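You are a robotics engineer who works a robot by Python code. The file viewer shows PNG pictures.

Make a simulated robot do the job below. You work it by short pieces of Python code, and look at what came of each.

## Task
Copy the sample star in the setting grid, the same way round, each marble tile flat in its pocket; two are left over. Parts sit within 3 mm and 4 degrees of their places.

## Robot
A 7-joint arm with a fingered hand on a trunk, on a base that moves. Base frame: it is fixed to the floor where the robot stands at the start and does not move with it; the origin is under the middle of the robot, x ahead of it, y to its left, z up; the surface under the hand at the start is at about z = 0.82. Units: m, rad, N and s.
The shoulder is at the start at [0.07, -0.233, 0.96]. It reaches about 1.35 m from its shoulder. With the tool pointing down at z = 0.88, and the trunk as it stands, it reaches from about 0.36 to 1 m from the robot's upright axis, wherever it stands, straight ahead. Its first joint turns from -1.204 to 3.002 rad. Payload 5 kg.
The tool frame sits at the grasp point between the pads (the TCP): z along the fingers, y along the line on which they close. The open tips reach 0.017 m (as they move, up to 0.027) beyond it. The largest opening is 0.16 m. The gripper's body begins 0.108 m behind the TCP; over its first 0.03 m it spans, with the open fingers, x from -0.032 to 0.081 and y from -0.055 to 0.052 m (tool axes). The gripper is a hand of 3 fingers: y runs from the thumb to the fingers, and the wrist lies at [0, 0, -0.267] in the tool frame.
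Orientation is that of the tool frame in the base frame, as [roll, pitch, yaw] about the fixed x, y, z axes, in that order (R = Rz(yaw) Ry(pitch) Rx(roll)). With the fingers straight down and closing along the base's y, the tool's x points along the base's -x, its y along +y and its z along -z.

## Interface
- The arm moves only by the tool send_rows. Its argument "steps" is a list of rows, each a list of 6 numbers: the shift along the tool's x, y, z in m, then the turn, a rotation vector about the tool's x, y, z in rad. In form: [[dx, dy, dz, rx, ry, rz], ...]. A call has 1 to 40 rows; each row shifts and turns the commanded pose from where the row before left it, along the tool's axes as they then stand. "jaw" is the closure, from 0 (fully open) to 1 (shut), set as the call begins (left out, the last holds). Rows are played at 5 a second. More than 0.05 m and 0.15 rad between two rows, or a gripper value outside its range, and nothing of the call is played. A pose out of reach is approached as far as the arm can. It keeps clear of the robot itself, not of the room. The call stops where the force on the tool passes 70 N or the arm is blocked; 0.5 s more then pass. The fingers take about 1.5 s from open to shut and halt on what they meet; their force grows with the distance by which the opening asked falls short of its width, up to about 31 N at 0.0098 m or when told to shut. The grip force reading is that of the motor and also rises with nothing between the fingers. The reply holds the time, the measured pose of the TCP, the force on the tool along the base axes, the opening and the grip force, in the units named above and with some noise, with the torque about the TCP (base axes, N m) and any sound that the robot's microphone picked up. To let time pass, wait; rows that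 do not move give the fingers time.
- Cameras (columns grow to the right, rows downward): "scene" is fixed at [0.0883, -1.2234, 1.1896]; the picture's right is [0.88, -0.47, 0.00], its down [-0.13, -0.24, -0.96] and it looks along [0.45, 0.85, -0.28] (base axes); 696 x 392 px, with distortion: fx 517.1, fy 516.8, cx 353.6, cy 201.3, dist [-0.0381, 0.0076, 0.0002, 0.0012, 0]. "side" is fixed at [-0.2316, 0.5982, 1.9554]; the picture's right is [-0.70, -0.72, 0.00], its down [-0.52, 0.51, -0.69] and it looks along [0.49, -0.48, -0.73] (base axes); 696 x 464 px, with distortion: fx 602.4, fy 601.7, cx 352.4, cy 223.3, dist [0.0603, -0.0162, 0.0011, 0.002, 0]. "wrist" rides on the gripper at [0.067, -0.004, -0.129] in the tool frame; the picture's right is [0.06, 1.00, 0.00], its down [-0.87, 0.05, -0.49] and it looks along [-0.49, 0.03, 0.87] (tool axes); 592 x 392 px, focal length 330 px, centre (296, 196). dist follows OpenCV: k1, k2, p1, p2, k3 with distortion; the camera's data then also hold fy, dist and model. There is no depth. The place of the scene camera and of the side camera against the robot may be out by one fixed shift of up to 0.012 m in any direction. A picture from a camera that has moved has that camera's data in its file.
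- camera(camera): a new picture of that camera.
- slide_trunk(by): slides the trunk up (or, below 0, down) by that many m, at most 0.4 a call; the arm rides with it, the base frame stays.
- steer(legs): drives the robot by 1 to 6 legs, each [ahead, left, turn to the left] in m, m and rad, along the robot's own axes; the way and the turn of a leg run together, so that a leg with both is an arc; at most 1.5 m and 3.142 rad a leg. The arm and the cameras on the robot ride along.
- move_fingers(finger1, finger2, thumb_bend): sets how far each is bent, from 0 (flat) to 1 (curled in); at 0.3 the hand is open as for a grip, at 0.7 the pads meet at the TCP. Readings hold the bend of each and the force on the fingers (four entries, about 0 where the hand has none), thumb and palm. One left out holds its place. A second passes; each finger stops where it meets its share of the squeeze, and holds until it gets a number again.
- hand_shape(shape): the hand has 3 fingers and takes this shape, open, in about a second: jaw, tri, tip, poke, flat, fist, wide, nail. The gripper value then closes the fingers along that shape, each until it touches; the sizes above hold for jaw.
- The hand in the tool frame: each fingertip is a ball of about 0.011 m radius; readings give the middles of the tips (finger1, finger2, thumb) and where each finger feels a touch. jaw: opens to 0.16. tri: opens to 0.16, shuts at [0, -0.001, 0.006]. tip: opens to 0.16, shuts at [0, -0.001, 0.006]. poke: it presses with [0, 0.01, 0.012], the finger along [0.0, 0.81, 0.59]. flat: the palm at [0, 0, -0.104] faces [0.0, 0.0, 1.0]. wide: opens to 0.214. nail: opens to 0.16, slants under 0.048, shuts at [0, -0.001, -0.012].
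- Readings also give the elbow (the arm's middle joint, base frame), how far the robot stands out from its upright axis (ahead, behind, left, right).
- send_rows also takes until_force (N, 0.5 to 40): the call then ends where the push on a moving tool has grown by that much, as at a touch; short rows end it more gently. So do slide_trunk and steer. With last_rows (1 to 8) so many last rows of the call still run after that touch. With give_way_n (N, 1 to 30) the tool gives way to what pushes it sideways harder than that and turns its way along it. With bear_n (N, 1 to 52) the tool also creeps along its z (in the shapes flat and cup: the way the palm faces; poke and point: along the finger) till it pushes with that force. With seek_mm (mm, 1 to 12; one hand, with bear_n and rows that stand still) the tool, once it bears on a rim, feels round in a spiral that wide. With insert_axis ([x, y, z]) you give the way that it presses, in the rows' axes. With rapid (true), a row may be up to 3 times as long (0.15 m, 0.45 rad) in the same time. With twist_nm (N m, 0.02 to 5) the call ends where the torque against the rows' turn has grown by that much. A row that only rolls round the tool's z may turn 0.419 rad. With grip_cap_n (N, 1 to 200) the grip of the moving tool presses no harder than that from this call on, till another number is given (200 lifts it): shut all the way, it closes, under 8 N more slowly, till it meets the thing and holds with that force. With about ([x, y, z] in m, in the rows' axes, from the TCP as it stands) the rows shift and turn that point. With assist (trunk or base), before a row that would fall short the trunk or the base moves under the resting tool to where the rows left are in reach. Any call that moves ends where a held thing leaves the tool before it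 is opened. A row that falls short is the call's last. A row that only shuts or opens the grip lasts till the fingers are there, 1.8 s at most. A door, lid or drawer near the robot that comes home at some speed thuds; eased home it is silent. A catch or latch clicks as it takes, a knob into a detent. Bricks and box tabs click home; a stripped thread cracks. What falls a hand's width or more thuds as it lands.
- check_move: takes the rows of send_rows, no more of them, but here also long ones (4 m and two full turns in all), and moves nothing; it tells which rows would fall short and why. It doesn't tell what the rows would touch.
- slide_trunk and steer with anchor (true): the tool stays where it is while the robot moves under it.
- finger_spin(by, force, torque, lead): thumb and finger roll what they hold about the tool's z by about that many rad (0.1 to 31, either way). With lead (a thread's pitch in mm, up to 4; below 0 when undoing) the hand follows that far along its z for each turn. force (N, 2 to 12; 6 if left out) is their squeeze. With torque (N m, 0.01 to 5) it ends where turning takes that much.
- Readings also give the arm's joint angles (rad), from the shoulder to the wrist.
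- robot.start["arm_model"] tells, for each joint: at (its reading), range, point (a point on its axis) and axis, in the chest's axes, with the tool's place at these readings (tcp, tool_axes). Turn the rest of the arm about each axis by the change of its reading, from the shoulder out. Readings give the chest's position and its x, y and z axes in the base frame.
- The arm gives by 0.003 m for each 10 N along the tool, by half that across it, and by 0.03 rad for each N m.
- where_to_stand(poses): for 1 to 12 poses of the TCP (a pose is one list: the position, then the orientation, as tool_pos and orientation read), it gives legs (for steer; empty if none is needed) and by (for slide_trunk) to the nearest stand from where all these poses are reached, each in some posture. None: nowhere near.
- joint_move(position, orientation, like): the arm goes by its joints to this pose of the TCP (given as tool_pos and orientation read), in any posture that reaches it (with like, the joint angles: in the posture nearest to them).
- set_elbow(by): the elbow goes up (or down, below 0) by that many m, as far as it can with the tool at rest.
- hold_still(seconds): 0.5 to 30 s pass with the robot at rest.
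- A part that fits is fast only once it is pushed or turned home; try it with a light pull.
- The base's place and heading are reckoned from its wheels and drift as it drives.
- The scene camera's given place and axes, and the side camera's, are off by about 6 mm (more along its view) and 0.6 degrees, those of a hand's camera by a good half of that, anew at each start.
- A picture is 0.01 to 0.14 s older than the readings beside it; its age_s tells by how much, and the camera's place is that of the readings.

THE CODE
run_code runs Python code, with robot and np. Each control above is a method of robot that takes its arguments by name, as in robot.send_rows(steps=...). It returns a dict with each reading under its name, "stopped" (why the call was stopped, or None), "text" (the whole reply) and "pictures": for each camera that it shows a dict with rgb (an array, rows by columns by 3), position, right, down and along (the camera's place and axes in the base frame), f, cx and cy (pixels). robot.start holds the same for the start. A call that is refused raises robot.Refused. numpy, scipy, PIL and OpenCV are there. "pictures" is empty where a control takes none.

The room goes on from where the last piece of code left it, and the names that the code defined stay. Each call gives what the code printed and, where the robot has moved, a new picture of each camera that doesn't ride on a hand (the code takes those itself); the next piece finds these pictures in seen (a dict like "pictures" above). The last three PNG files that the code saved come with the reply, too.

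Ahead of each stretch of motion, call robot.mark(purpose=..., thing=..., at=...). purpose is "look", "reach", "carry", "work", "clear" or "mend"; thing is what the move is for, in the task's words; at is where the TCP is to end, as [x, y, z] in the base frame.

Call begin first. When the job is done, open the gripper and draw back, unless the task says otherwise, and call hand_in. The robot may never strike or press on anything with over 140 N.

Request:
begin()

```text
The code runs in /workdir/runs/start0.
clock: 0.0
tool_pos: [0.66, -0.2165, 1.1183]
orientation: [-3.141, -0.001, -3.141]
contact_force: [-0.1, 0.2, 1.1]
wrist_torque: [0.01, -0.02, -0.02]
width: 0.1597
grasp_force: 0.0
shape: jaw
bend: [0.3, 0.3, 0.3]
finger forces: [0.0, 0.0, 0.0, 0.1, 0.0, 0.0]
fingertips: [[0.0142, 0.0896, 0.0074], [-0.0144, 0.0905, 0.0071], [0.0005, -0.0917, 0.0049]]
joint angles: [2.772, 0.45, -2.318, 1.703, -1.461, 0.991, 0.888]
elbow: [0.2808, -0.4529, 1.4305]
trunk travel left (down, up): [-0.35, 0.59]
robot x, y, heading: [-0.003, 0.0045, -0.0]
stands out: [0.724, 0.28, 0.28, 0.556]
chest position: [0.0026, -0.0042, 0.9598]
chest axes: [[1.0, 0.0, -0.0033], [0.0, 1.0, 0.0034], [0.0033, -0.0034, 1.0]]
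at 0 s; pictures: scene, side
```

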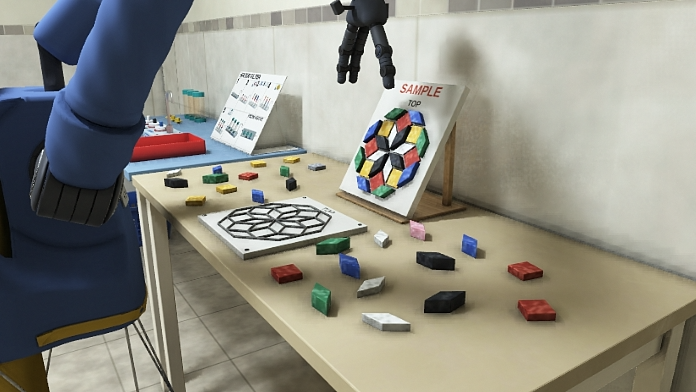

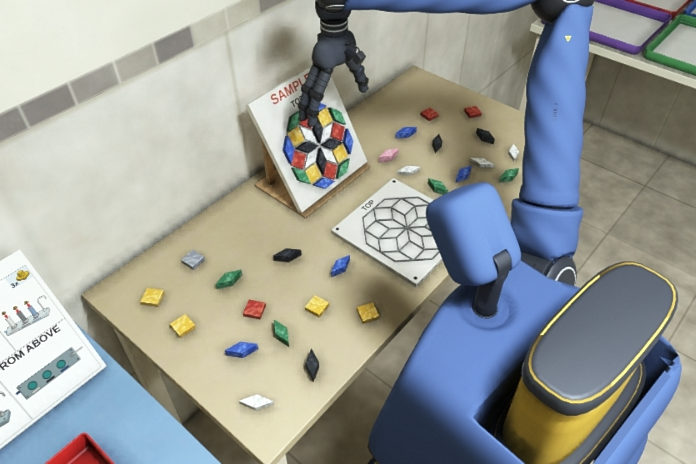

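```python
import numpy as np, cv2, pickle
from PIL import Image
print(robot.start.keys())
print(robot.start['arm_model'])
for k,v in robot.start['pictures'].items():
    print(k,{a:b for a,b in v.items() if a!='rgb'})
r=robot.camera(camera='wrist')
print(r['text'])
w0=r['pictures']['wrist']
print({a:b for a,b in w0.items() if a!='rgb'})
def save(name,rgb,s=2,crop=None):
    im=Image.fromarray(np.asarray(rgb).astype(np.uint8))
    if crop: im=im.crop(crop)
    im=im.resize((int(im.width*s),int(im.height*s)),Image.BICUBIC)
    im.save(name)
save('w0.png',w0['rgb'],2)
save('scene0.png',robot.start['pictures']['scene']['rgb'],3,(120,60,600,360))
save('side0.png',robot.start['pictures']['side']['rgb'],3,(100,60,560,440))
```

```text
dict_keys(['stopped', 'text', 'clock', 'tool_pos', 'orientation', 'contact_force', 'wrist_torque', 'width', 'grasp_force', 'shape', 'bend', 'finger forces', 'fingertips', 'joint angles', 'elbow', 'trunk travel left (down, up)', 'robot x, y, heading', 'stands out', 'chest position', 'chest axes', 'pictures', 'arm_model'])
{'at': [2.77088, 0.44995, -2.31727, 1.70362, -1.46119, 0.99152, 0.88767], 'range': [[-1.15192, 2.96706], [-0.40143, 2.56563], [-2.56563, 2.56563], [0.03491, 2.51327], [-1.46608, 1.46608], [-2.00713, 2.00713], [-3.00197, 3.00197]], 'point': [[0.0668, -0.142, 0.0012], [0.0668, -0.23, 0.0015], [0.1213, -0.3028, 0.1434], [0.2767, -0.4478, 0.4763], [0.589, -0.1583, 0.4825], [0.6504, -0.2084, 0.4315], [0.6507, -0.2087, 0.3765]], 'axis': [[0.0, -1.0, 0.0034], [0.9333, -0.0012, -0.3591], [0.3234, -0.4321, 0.8418], [-0.5791, 0.6132, 0.5372], [0.4197, -0.3407, 0.8413], [0.6314, 0.7754, -0.001], [0.0056, -0.0058, -1.0]], 'slides': [False, False, False, False, False, False, False], 'tcp': [0.6519, -0.21, 0.1648], 'tool_axes': [[-1.0, 0.0003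, -0.0056], [0.0003, 1.0, -0.0058], [0.0056, -0.0058, -1.0]]}
scene {'position': array([ 0.0883, -1.2234,  1.1896]), 'right': array([ 0.8847, -0.4662,  0.    ]), 'down': array([-0.1291, -0.245 , -0.9609]), 'along': array([ 0.4479,  0.8501, -0.277 ]), 'f': 517.1, 'cx': 353.6, 'cy': 201.3, 'fy': 516.8, 'dist': array([-0.0381,  0.0076,  0.0002,  0.0012,  0.    ]), 'model': 'radial', 'age_s': 0.062}
wrist {'position': array([ 0.5933, -0.2204,  1.247 ]), 'right': array([-6.230e-02,  9.981e-01,  2.000e-04]), 'down': array([0.8691, 0.0542, 0.4916]), 'along': array([ 0.4906,  0.0307, -0.8709]), 'f': 330.4, 'cx': 296.0, 'cy': 196.0, 'age_s': 0.055}
side {'position': array([-0.2316,  0.5982,  1.9554]), 'right': array([-0.697 , -0.7171,  0.    ]), 'down': array([-0.5199,  0.5053, -0.6887]), 'along': array([ 0.4939, -0.48  , -0.7251]), 'f': 602.4, 'cx': 352.4, 'cy': 223.3, 'fy': 601.7, 'dist': array([ 0.0603, -0.0162,  0.0011,  0.002 ,  0.    ]), 'model': 'radial', 'age_s': 0.036}
taken
{'position': array([ 0.5933, -0.2204,  1.247 ]), 'right': array([-6.230e-02,  9.981e-01,  2.000e-04]), 'down': array([0.8691, 0.0542, 0.4916]), 'along': array([ 0.4906,  0.0307, -0.8709]), 'f': 330.4, 'cx': 296.0, 'cy': 196.0, 'age_s': 0.055}
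at 0 s; pictures: w0.png, scene0.png, side0.png
```

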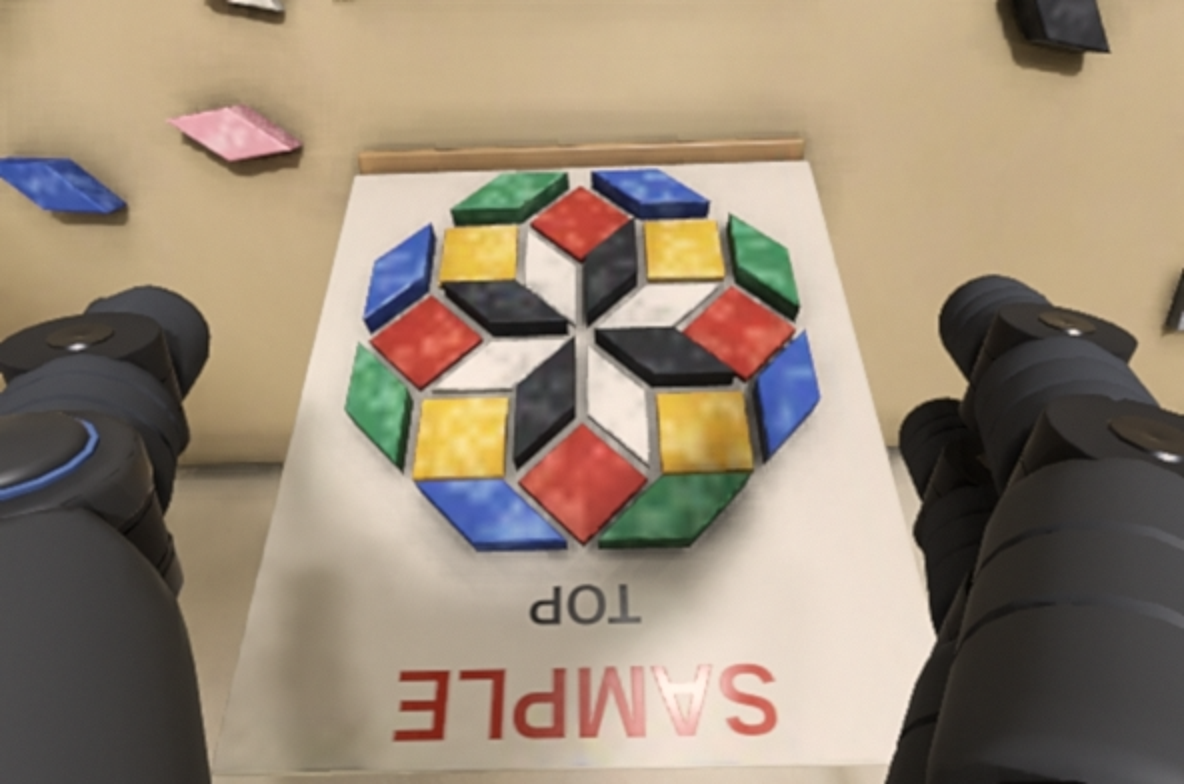

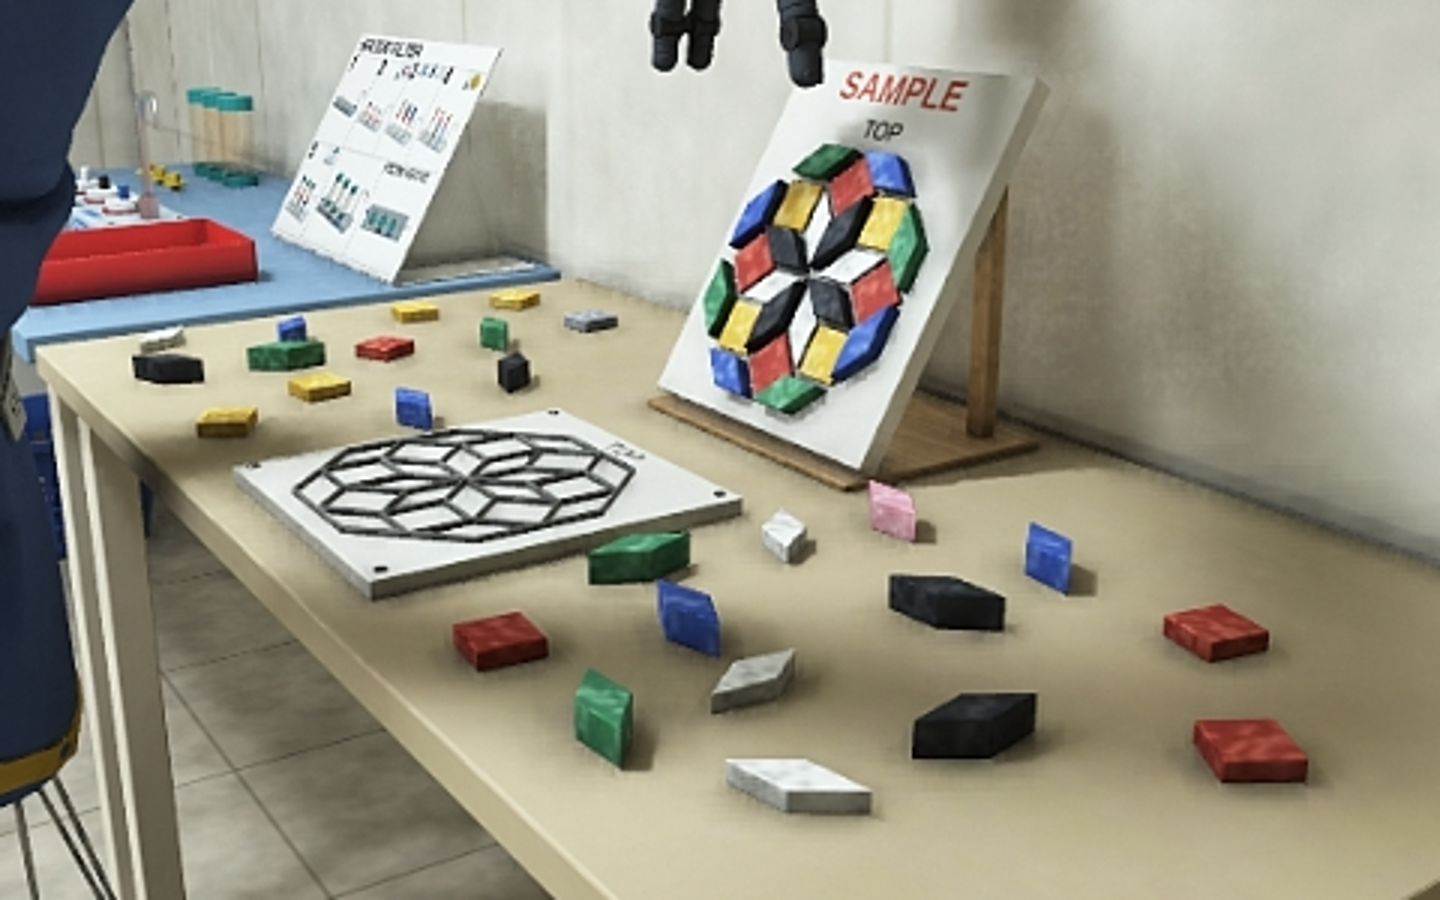

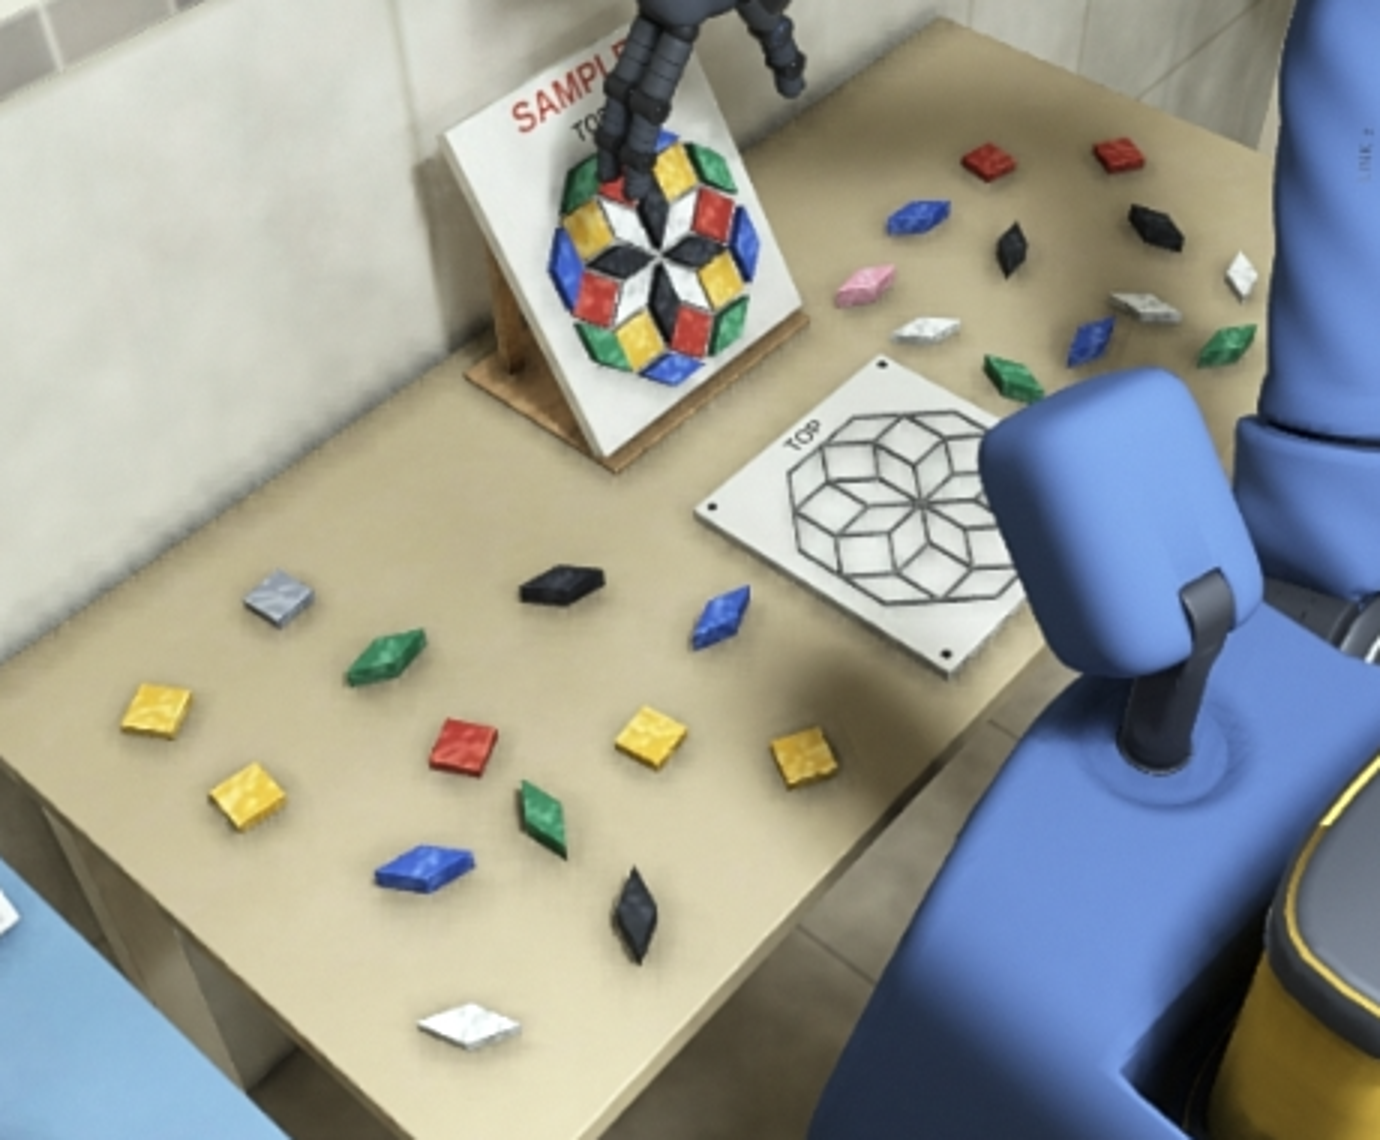

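```python
from scipy.spatial.transform import Rotation as Rot
def grab(cam,n=4):
    ps=[robot.camera(camera=cam) for i in range(n)]
    p=dict(ps[-1]['pictures'][cam])
    p['rgb']=np.mean([q['pictures'][cam]['rgb'].astype(np.float32) for q in ps],axis=0)
    p['reply']={k:v for k,v in ps[-1].items() if k!='pictures'}
    return p
sc0=grab('scene',10); sd0=grab('side',10); w0=grab('wrist',6)
print(sc0['reply'])
save('a.png',sc0['rgb'],6,(255,205,485,345))
save('b.png',sc0['rgb'],6,(145,145,375,265))
save('c.png',sd0['rgb'],7,(320,90,530,300))
```

```text
{'stopped': None, 'text': 'taken', 'taken': ''}
at 0 s; pictures: a.png, b.png, c.png
```

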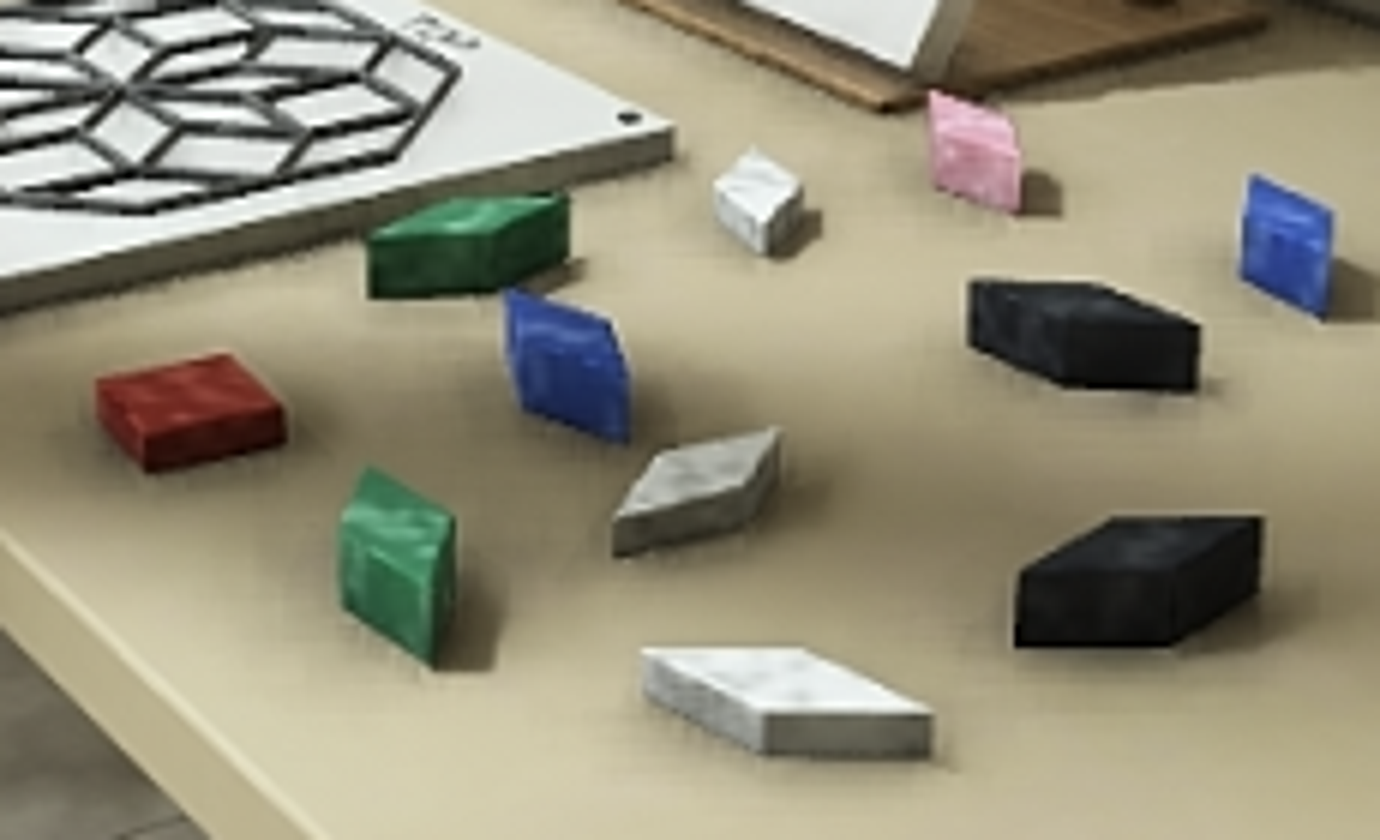

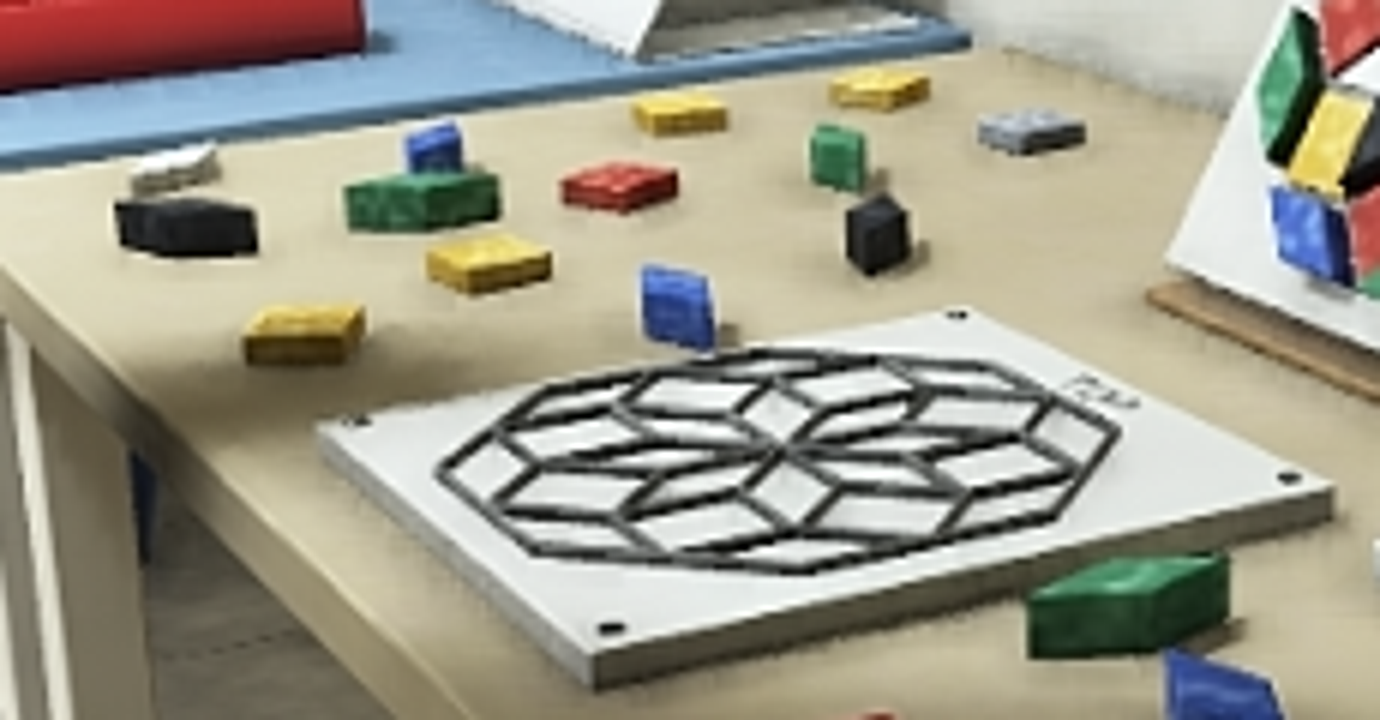

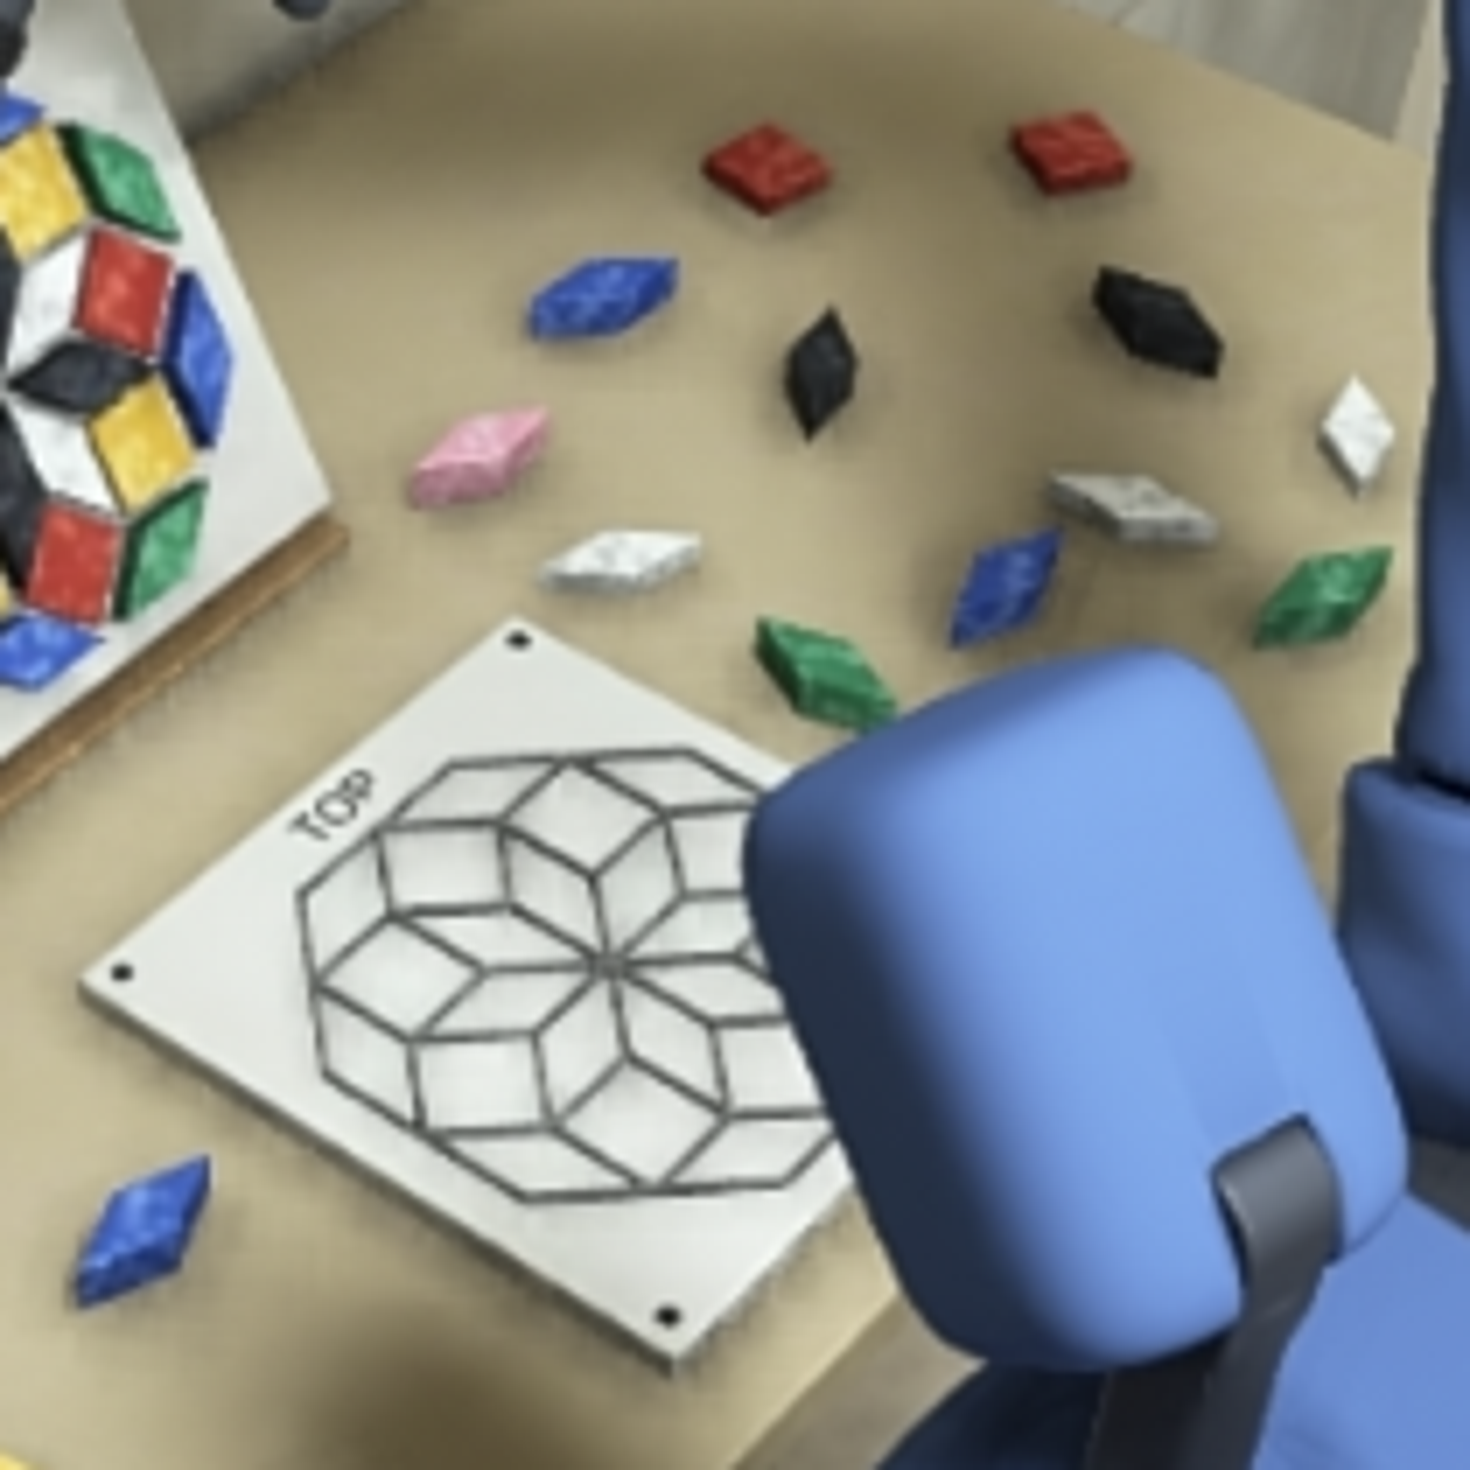

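```python
from scipy.optimize import least_squares
np.set_printoptions(precision=4,suppress=True,linewidth=160)
def camR(c):
    R=np.array([c['right'],c['down'],c['along']],float)
    U,S,Vt=np.linalg.svd(R); return U@Vt
def proj(c,P):
    P=np.atleast_2d(P); q=(P-c['position'])@camR(c).T
    x=q[:,0]/q[:,2]; y=q[:,1]/q[:,2]
    if 'dist' in c:
        k1,k2,p1,p2,k3=c['dist']; r2=x*x+y*y; d=1+k1*r2+k2*r2*r2+k3*r2**3
        x,y=x*d+2*p1*x*y+p2*(r2+2*x*x), y*d+p1*(r2+2*y*y)+2*p2*x*y
    return np.c_[c['f']*x+c['cx'],c.get('fy',c['f'])*y+c['cy']]
def ray(c,uv):
    uv=np.atleast_2d(np.array(uv,float))
    K=np.array([[c['f'],0,c['cx']],[0,c.get('fy',c['f']),c['cy']],[0,0,1]])
    n=cv2.undistortPoints(uv[:,None,:],K,np.array(c.get('dist',np.zeros(5)),float))[:,0]
    d=np.c_[n,np.ones(len(n))]@camR(c)
    return d/np.linalg.norm(d,axis=1,keepdims=True)
def bp(c,uv,z):
    d=ray(c,uv); t=(z-c['position'][2])/d[:,2]
    return c['position']+d*t[:,None]
def tri(obs):
    A=np.zeros((3,3));b=np.zeros(3)
    for c,uv in obs:
        d=ray(c,uv)[0];M=np.eye(3)-np.outer(d,d);A+=M;b+=M@c['position']
    P=np.linalg.solve(A,b)
    return P,[ (proj(c,P)[0]-uv).round(2) for c,uv in obs]
def U(px,org,s): return np.array(org)+(np.array(px)+0.5)/s-0.5
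b=lambda p:U(p,(145,145),6); cc=lambda p:U(p,(320,90),7); a=lambda p:U(p,(255,205),6)
for n,p,q in [('far-right dot',b((1290,477)),cc((518,639))),('far-left dot',b((957,315)),cc((122,972))),('near-left',b((357,421)),cc((668,1315))),('centre',b((783,453)),cc((608,966)))]:
    print(n,tri([(sc0,p),(sd0,q)]))
print(bp(sc0,b((611,628)),0.83))
print('pink',tri([(sc0,a((932,92))),(sd0,cc((412,470)))]),tri([(sc0,a((932,92))),(w0,U((302,147),(0,0),2))]))
for n,q in [('c',cc((608,966))),('top',cc((380,830))),('left',cc((418,1125))),('o',cc((320,990)))]:
    print(n,bp(sd0,q,0.833))
```

```text
far-right dot (array([ 0.5675, -0.3322,  0.8451]), [array([-1.88,  1.78]), array([-0.79, -1.79])])
far-left dot (array([ 0.542 , -0.0967,  0.8488]), [array([-1.44,  1.27]), array([-0.83, -1.65])])
near-left (array([ 0.2983, -0.1188,  0.848 ]), [array([-0.79,  0.49]), array([-0.52, -0.68])])
centre (array([ 0.4228, -0.2253,  0.8462]), [array([-1.44,  1.13]), array([-0.79, -1.31])])
[[ 0.3357 -0.3162  0.83  ]]
pink (array([ 0.6642, -0.3724,  0.8501]), [array([-2.1 ,  2.18]), array([-0.75, -2.09])]) (array([ 0.6653, -0.3788,  0.8567]), [array([ 0.16, -0.05]), array([ 0.14, -0.28])])
c [[ 0.4261 -0.2332  0.833 ]]
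top [[ 0.5331 -0.2238  0.833 ]]
left [[ 0.421  -0.1284  0.833 ]]
o [[ 0.4908 -0.1495  0.833 ]]
at 0 s; pictures: none, as the robot has not moved
```

```python
import time
from scipy.ndimage import map_coordinates, gaussian_filter
from scipy.optimize import minimize
ZT=0.825
def shape2d(kind,a):
    if kind=='sq': return np.array([[1,1],[-1,1],[-1,-1],[1,-1]])*a/2
    L=a*np.cos(np.pi/8);S=a*np.sin(np.pi/8)
    return np.array([[L,0],[0,S],[-L,0],[0,-S]])   # x along the long diagonal
def R2(t): return np.array([[np.cos(t),-np.sin(t)],[np.sin(t),np.cos(t)]])
def prism(kind,a,h,x,y,yaw,z0):
    p=shape2d(kind,a)@R2(yaw).T+[x,y]
    return np.r_[np.c_[p,np.full(4,z0+h)],np.c_[p,np.full(4,z0)]]
def hull(uv):
    idx=cv2.convexHull(uv.astype(np.float32),returnPoints=False)[:,0]; return idx
def cover(poly,X,Y,soft=0.6):
    c=poly.mean(0); D=np.full(X.shape,1e9)
    for i in range(len(poly)):
        p,q=poly[i],poly[(i+1)%len(poly)]; n=np.array([q[1]-p[1],p[0]-q[0]]); n/=np.linalg.norm(n)+1e-12
        if n@(c-p)<0:n=-n
        D=np.minimum(D,(X-p[0])*n[0]+(Y-p[1])*n[1])
    return 1/(1+np.exp(np.clip(-D/soft*1.7,-30,30)))
s3=lambda p:U(p,(100,60),3)
side_px={'y1':(157,710),'y2':(247,796),'y3':(651,737),'y4':(804,757),'r1':(463,747),'grey':(279,598),'g1':(386,657),'g2':(542,819),'k1':(562,585),'k2':(636,915),'b1':(721,618),'b2':(424,869),'w1':(469,1026),
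 'pink':(865,285),'w2':(927,329),'b3':(918,217),'r2':(988,161),'r3':(1119,155),'k3':(1012,249),'k4':(1156,227),'w3':(1146,307),'w4':(1241,275),'b4':(1091,342),'g3':(1013,379),'g4':(1227,345)}
def kind(n): return 'sq' if n[0] in 'yr' or n=='grey' else 'rh'
def hgt(n): return 0.010 if (n[0] in 'yrw' or n=='grey') else 0.017
def fg_mask(img,X0,Y0,X1,Y1,n):
    sub=img[Y0:Y1,X0:X1].astype(float)+1
    border=np.r_[sub[0],sub[-1],sub[:,0],sub[:,-1]]
    bg=np.median(border,0)
    ch=sub/sub.sum(2,keepdims=True); cb=bg/bg.sum()
    d=np.linalg.norm(ch-cb,axis=2)
    if n[0]=='k': m=1-(sub.sum(2)/bg.sum()-0.3)/0.45
    elif n[0]=='w' or n=='grey': m=((ch[...,2]-cb[2])-0.008)/0.035
    elif n=='pink': m=(d-0.02)/0.04
    else: m=(d-0.03)/0.10
    return np.clip(m,0,1)
def fit_coarse(c,n,uv,rad,z0=ZT,a=0.038):
    H,W=c['rgb'].shape[:2]
    X0,Y0=max(int(uv[0]-rad),0),max(int(uv[1]-rad),0);X1,Y1=min(int(uv[0]+rad),W),min(int(uv[1]+rad),H)
    m=fg_mask(c['rgb'],X0,Y0,X1,Y1,n); X,Y=np.meshgrid(np.arange(X0,X1),np.arange(Y0,Y1))
    p0=bp(c,uv,z0+hgt(n)/2)[0]
    def res(p):
        q=proj(c,prism(kind(n),a,hgt(n),p[0],p[1],p[2],z0)); return (cover(q[hull(q)],X,Y)-m).ravel()
    best=min((least_squares(res,[p0[0],p0[1],t],x_scale=[.001,.001,.05],diff_step=None) for t in np.arange(0,np.pi,np.pi/6)),key=lambda r:r.cost)
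    return best.x
T={}
for n,p in side_px.items():
    T[n]=fit_coarse(sd0,n,s3(p),22)
T['r4']=fit_coarse(sc0,'r4',a((190,410)),26)
def draw(c,polys,name,s=3,crop=None,col=(255,0,255)):
    H,W=c['rgb'].shape[:2]; crop=crop or (0,0,W,H)
    im=np.array(Image.fromarray(c['rgb'].astype(np.uint8)).crop(crop).resize((int((crop[2]-crop[0])*s),int((crop[3]-crop[1])*s)),Image.BICUBIC))
    for P,lab in polys:
        q=((proj(c,P)-crop[:2]+0.5)*s-0.5)
        if np.abs(q).max()>1e4: continue
        qi=(q*16).round().astype(int)
        if len(P)==8: E=[(0,1),(1,2),(2,3),(3,0)]+[(i,j) for i,j in zip(hull(q),np.roll(hull(q),-1))]
        else: E=[(i,(i+1)%len(P)) for i in range(len(P))]
        for i,j in E: cv2.line(im,tuple(map(int,qi[i])),tuple(map(int,qi[j])),col,1,cv2.LINE_AA,4)
        if lab: cv2.putText(im,lab,tuple(map(int,q.max(0))),0,0.6,(0,0,0),2)
    Image.fromarray(im).save(name)
for n,t in T.items(): print(n,t[:2],round(np.degrees(t[2])%180,1),'r',round(np.hypot(*t[:2]),3))
pl=[(prism(kind(n),0.038,hgt(n),*t,ZT),n) for n,t in T.items()]
draw(sd0,pl,'a.png',3,(100,60,560,440)); draw(sc0,pl,'b.png',3,(120,130,600,360))
```

```text
y1 [0.6889 0.3458] 124.9 r 0.771
y2 [0.5729 0.3403] 178.8 r 0.666
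y3 [0.4046 0.0931] 13.4 r 0.415
y4 [0.3126 0.0227] 156.3 r 0.313
r1 [0.4986 0.1995] 31.3 r 0.537
grey [0.7202 0.214 ] 9.1 r 0.751
g1 [0.6069 0.1907] 85.6 r 0.636
g2 [0.4067 0.1972] 168.1 r 0.452
k1 [0.5676 0.0449] 61.7 r 0.569
k2 [0.2983 0.2029] 140.3 r 0.361
b1 [ 0.453  -0.0257] 96.0 r 0.454
b2 [0.4322 0.2841] 58.6 r 0.517
w1 [0.3161 0.3335] 42.3 r 0.46
pink [ 0.6558 -0.4075] 82.9 r 0.772
w2 [ 0.575  -0.4047] 61.4 r 0.703
b3 [ 0.6925 -0.5222] 68.0 r 0.867
r2 [ 0.7062 -0.645 ] 83.1 r 0.956
r3 [ 0.62   -0.7493] 155.1 r 0.973
k3 [ 0.5938 -0.5483] 122.9 r 0.808
k4 [ 0.5168 -0.6749] 174.2 r 0.85
w3 [ 0.4571 -0.508 ] 98.0 r 0.683
w4 [ 0.3558 -0.6692] 144.4 r 0.758
b4 [ 0.4555 -0.4987] 92.0 r 0.675
g3 [ 0.4655 -0.4048] 178.2 r 0.617
g4 [ 0.3647 -0.5831] 78.8 r 0.688
r4 [ 0.3627 -0.4577] 96.8 r 0.584
at 0 s; pictures: a.png, b.png
```

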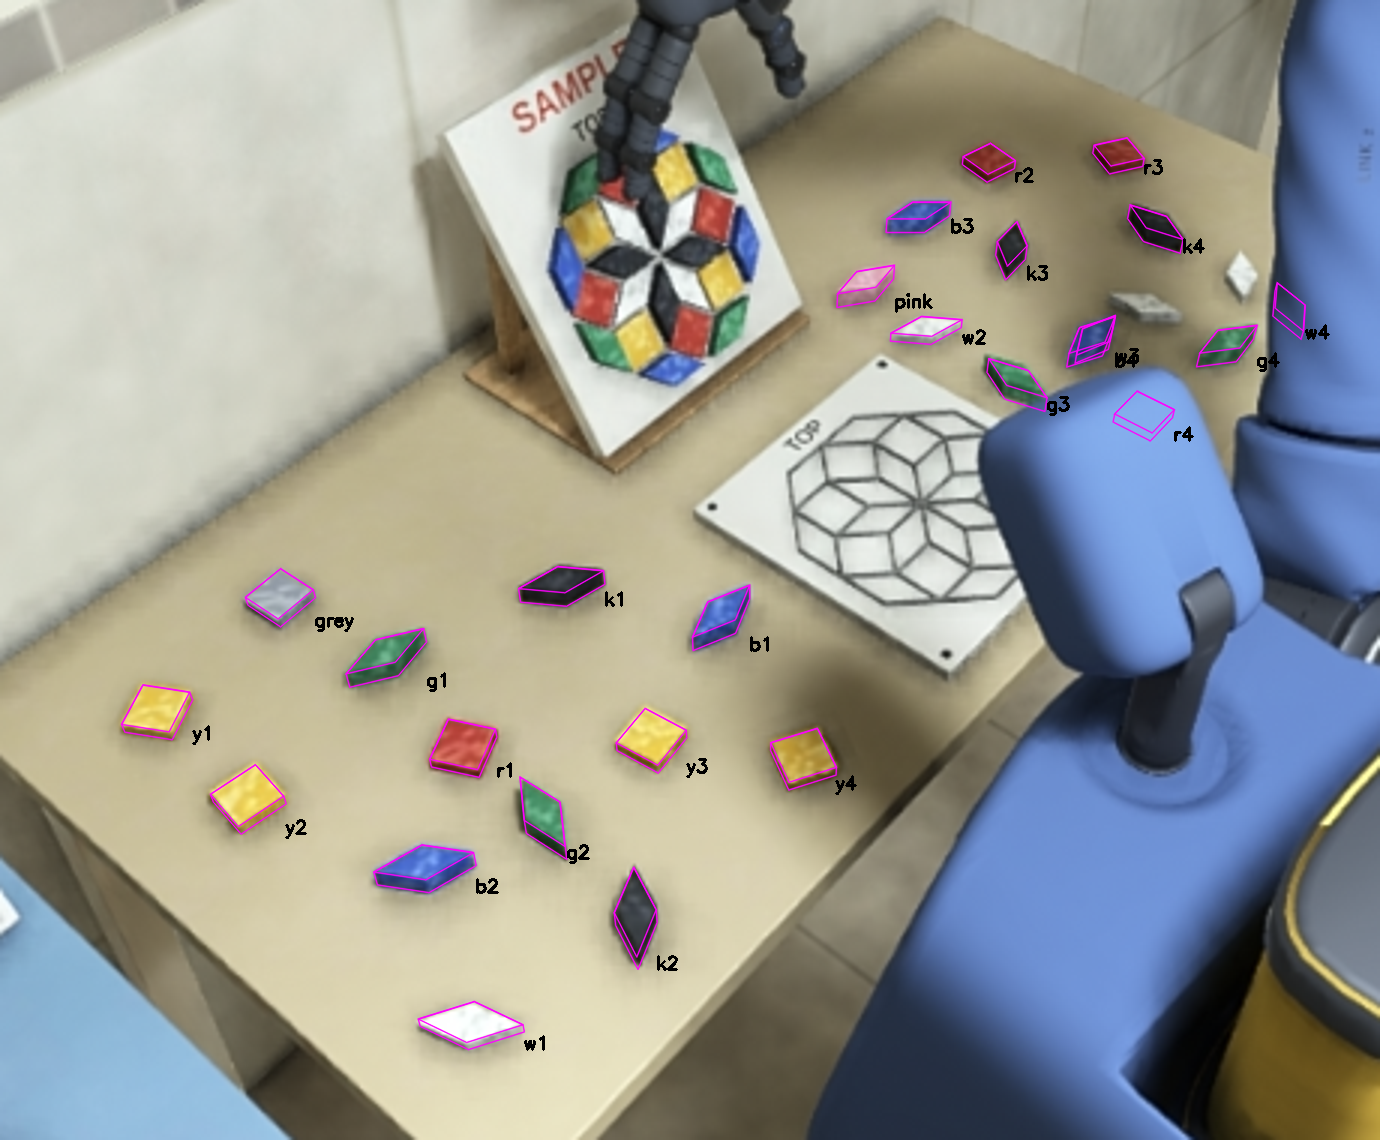

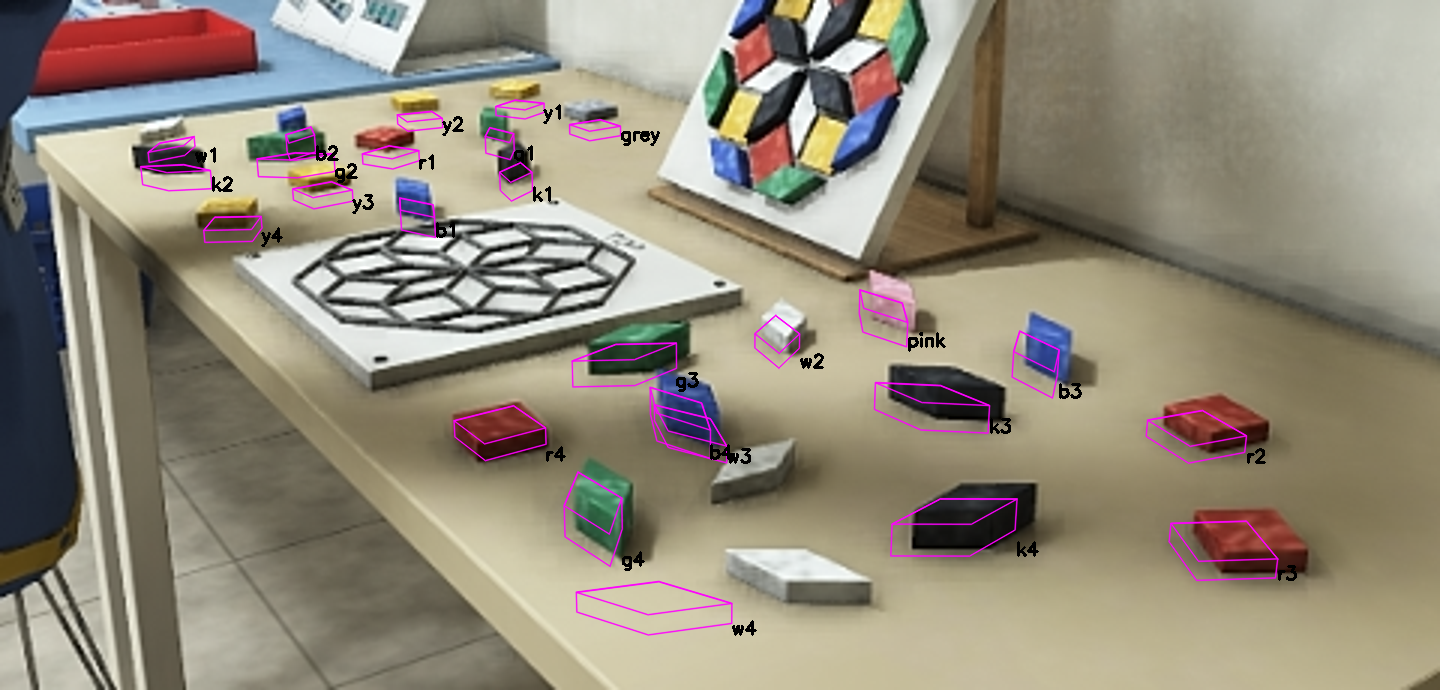

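```python
def fit_masked(c,n,uv,rad,z0=ZT,a=0.038,h=None,yaws=None,free=False):
    H,W=c['rgb'].shape[:2]; h=h or hgt(n)
    X0,Y0=max(int(uv[0]-rad),0),max(int(uv[1]-rad),0);X1,Y1=min(int(uv[0]+rad),W),min(int(uv[1]+rad),H)
    m=fg_mask(c['rgb'],X0,Y0,X1,Y1,n); X,Y=np.meshgrid(np.arange(X0,X1),np.arange(Y0,Y1))
    nl,lab=cv2.connectedComponents((m>0.5).astype(np.uint8))
    l=lab[int(round(uv[1]))-Y0,int(round(uv[0]))-X0]
    if l>0: m=m*cv2.dilate((lab==l).astype(np.uint8),np.ones((3,3)))
    p0=bp(c,uv,z0+h/2)[0]
    def res(p):
        q=proj(c,prism(kind(n),p[3] if free else a,p[4] if free else h,p[0],p[1],p[2],z0)); return (cover(q[hull(q)],X,Y)-m).ravel()
    ex=[a,h] if free else []
    best=min((least_squares(res,[p0[0],p0[1],t]+ex,x_scale=[.001,.001,.05]+[.001]*len(ex)) for t in (yaws if yaws is not None else np.arange(0,np.pi,np.pi/6))),key=lambda r:r.cost)
    return best.x
for n in ['w3','w4']: T[n]=fit_masked(sd0,n,s3(side_px[n]),14); print(n,T[n])
sc_px={'r4':a((190,410)),'g3':a((470,245)),'w2':a((757,200)),'pink':a((975,152)),'b3':a((1287,245)),'k3':a((1083,335)),'b4':a((568,365)),'w3':a((695,492)),'g4':a((397,565)),'w4':a((787,700)),'k4':a((1138,582)),
 'r2':U((1216,633),(120,60),3),'r3':U((1250,750),(120,60),3),'y4':b((304,335)),'y3':b((489,264)),'r1':b((619,186)),'y2':b((680,113)),'y1':b((879,88)),'grey':b((1031,131)),'g1':b((838,157)),'k1':b((877,235)),'b1':b((678,305)),'k2':b((186,226)),'g2':b((422,202))}
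Ts={}
for n,uv in sc_px.items():
    Ts[n]=fit_masked(sc0,n,uv,30 if uv[1]>225 else 17,z0=0.838,yaws=[T[n][2]],free=uv[1]>225)
    print(n,Ts[n],round(np.degrees(Ts[n][2])%180,1),round(np.degrees(T[n][2])%180,1))
```

```text
w3 [ 0.4505 -0.5772  0.3404]
w4 [ 0.4167 -0.6809  2.2943]
r4 [ 0.3522 -0.4867  1.5902  0.0397  0.0125] 91.1 96.8
g3 [ 0.469  -0.4192  3.1698  0.0363  0.0224] 1.6 178.2
w2 [ 0.575  -0.4099  1.0102  0.0324  0.0126] 57.9 61.4
pink [ 0.6681 -0.4178  1.1724  0.0557  0.0721] 67.2 82.9
b3 [ 0.6907 -0.5352  1.2189  0.0398  0.0221] 69.8 68.0
k3 [ 0.5923 -0.5642 -1.0124  0.0375  0.0208] 122.0 122.9
b4 [ 0.453  -0.5133  1.5961  0.0394  0.022 ] 91.4 92.0
w3 [ 0.4612 -0.5728  0.3529  0.0303 -0.    ] 20.2 19.5
g4 [ 0.3626 -0.6004  1.3765  0.0363  0.0205] 78.9 78.8
w4 [ 0.4146 -0.685   2.4707  0.0312  0.0089] 141.6 131.5
k4 [ 0.5128 -0.6961 -0.1397  0.036   0.0227] 172.0 174.2
r2 [ 0.7043 -0.6601  1.4717  0.0391  0.0123] 84.3 83.1
r3 [ 0.6173 -0.767   2.6843  0.0393  0.0122] 153.8 155.1
y4 [0.3089 0.0217 2.7073] 155.1 156.3
y3 [0.4044 0.1002 0.3097] 17.7 13.4
r1 [0.5006 0.2222 0.5835] 33.4 31.3
y2 [0.5775 0.3703 3.2066] 3.7 178.8
y1 [0.698  0.3814 2.1297] 122.0 124.9
grey [0.7318 0.2598 0.078 ] 4.5 9.1
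g1 [0.6125 0.221  1.397 ] 80.0 85.6
k1 [0.5711 0.0577 1.1057] 63.4 61.7
b1 [ 0.4535 -0.0157  1.7011] 97.5 96.0
k2 [ 0.2956  0.22   -0.6911] 140.4 140.3
g2 [0.4047 0.2223 2.8365] 162.5 168.1
at 0 s; pictures: none, as the robot has not moved
```

```python
def adj(c,p):
    d=dict(c); R=camR(c)@Rot.from_rotvec(p[3:6]).as_matrix().T
    d['position']=c['position']+p[:3]; d['right'],d['down'],d['along']=R; return d
Ts['r4']=Ts['r4']
names=[n for n in Ts if n not in('pink','w3','w4','w2','r4')]
obs=[]
for n in names:
    hs=Ts[n][4] if len(Ts[n])>3 else hgt(n)
    obs.append((n,proj(sd0,[*T[n][:2],ZT+hgt(n)/2])[0],proj(sc0,[*Ts[n][:2],0.838+hs/2])[0]))
H2=lambda n:0.012 if hgt(n)<0.015 else 0.02
extra=[(b((1290,477)),cc((518,639))),(b((957,315)),cc((122,972))),(b((357,421)),cc((668,1315)))]
wx=lambda p:U(p,(0,0),2)
# points seen in the wrist picture too: pink acute top corners, easel base corners
wobs=[(wx((302,147)),a((932,92)),cc((412,472))),(wx((168,121)),a((1019,152)),cc((549,409))),(wx((360,153)),a((885,104)),cc((349,535))),(wx((803,139)),b((1147,291)),s3((617,468)))]
def resid(p):
    c1=adj(sd0,p[:6]);c2=adj(sc0,p[6:12]);c3=adj(w0,p[12:18]);z=p[18];r=[]
    sh=p[19:22]
    for n,u1,u2 in obs:
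        P=bp(c1,u1,z+H2(n)/2)[0]; r+=list((proj(c2,P)[0]-u2)/0.5)
    for u2,u1 in extra:
        P=bp(c1,u1,z+p[22])[0]; r+=list((proj(c2,P)[0]-u2)/0.4)
    for u3,u2,u1 in wobs:
        P,e=tri([(c3,u3),(c2,u2),(c1,u1)]); 
        for c,u in [(c3,u3),(c2,u2),(c1,u1)]: r+=list((proj(c,P)[0]-u)/0.7)
    r+=list((p[0:3]-sh)/0.005)+list(p[3:6]/0.007)+list((p[6:9]-sh)/0.005)+list(p[9:12]/0.007)+list(p[12:15]/0.003)+list(p[15:18]/0.004)+list(sh/0.006)
    return np.array(r)
p0=np.zeros(23);p0[18]=0.83;p0[22]=0.012
s=least_squares(resid,p0,x_scale=0.001,loss='soft_l1');print(s.x,s.cost)
camadj=s.x.copy()
sdA=adj(sd0,s.x[:6]);scA=adj(sc0,s.x[6:12]);ZT1=s.x[18]
T1={}
for n in T:
    if n=='r4': P=bp(scA,proj(sc0,[*Ts[n][:2],0.838+0.006]),ZT1+0.006)[0]; T1[n]=np.r_[P[:2],Ts[n][2]]
    else: P=bp(sdA,proj(sd0,[*T[n][:2],ZT+hgt(n)/2]),ZT1+H2(n)/2)[0]; T1[n]=np.r_[P[:2],T[n][2]]
    print(n,T1[n][:2],round(np.degrees(T1[n][2])%180))
for n,q in [('c',cc((608,966))),('top',cc((380,830))),('left',cc((418,1125))),('o',cc((320,990))),('o2',cc((563,761))),('o3',cc((650,1189)))]:
    print(n,bp(sdA,q,ZT1+s.x[22]+0.003))
for n,q in [('easel top left',(s3((444,133)),U((1030,78),(120,60),3))),]:
    pass
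print('easel',bp(scA,a((885,104)),ZT1+0.006),bp(sdA,s3((617,468)),ZT1+0.006), tri([(scA,U((1030,78),(120,60),3)),(w0,wx((214,768)))]))
AM=robot.start['arm_model']; print(robot.start['chest position'])
```

```text
[ 0.0007 -0.0028  0.0013 -0.0047 -0.0008 -0.0001  0.0013 -0.0015 -0.0026 -0.0108  0.0049 -0.007  -0.0002  0.0004  0.0001  0.0005  0.      0.0007  0.8227
  0.0007 -0.0016 -0.0005  0.0141] 23.496092238350467
y1 [0.6942 0.3365] 125
y2 [0.5776 0.331 ] 179
y3 [0.4093 0.0824] 13
y4 [0.3169 0.0115] 156
r1 [0.5034 0.1894] 31
grey [0.7262 0.204 ] 9
g1 [0.612  0.1807] 86
g2 [0.4108 0.1873] 168
k1 [0.573 0.034] 62
k2 [0.3019 0.1932] 140
b1 [ 0.458 -0.037] 96
b2 [0.4362 0.2748] 59
w1 [0.3198 0.3243] 42
pink [ 0.6633 -0.4225] 83
w2 [ 0.5823 -0.4201] 61
b3 [ 0.7007 -0.5387] 68
r2 [ 0.7154 -0.6635] 83
r3 [ 0.6288 -0.7692] 155
k3 [ 0.6013 -0.565 ] 123
k4 [ 0.5241 -0.6931] 174
w3 [ 0.4573 -0.5946] 20
w4 [ 0.4234 -0.6996] 131
b4 [ 0.4618 -0.5146] 92
g3 [ 0.4716 -0.4196] 178
g4 [ 0.3706 -0.6   ] 79
r4 [ 0.3595 -0.4867] 91
c [[ 0.427  -0.2406  0.8399]]
top [[ 0.5339 -0.2312  0.8399]]
left [[ 0.4216 -0.1355  0.8399]]
o [[ 0.4914 -0.1567  0.8399]]
o2 [[ 0.5116 -0.3081  0.8399]]
o3 [[ 0.3453 -0.1721  0.8399]]
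easel [[ 0.6709 -0.3585  0.8287]] [[ 0.6469 -0.0901  0.8287]] (array([ 0.8313, -0.3393,  1.1073]), [array([ 0.37, -0.63]), array([ 1.29, -2.34])])
[0.0026, -0.0042, 0.9598]
at 0 s; pictures: none, as the robot has not moved
```

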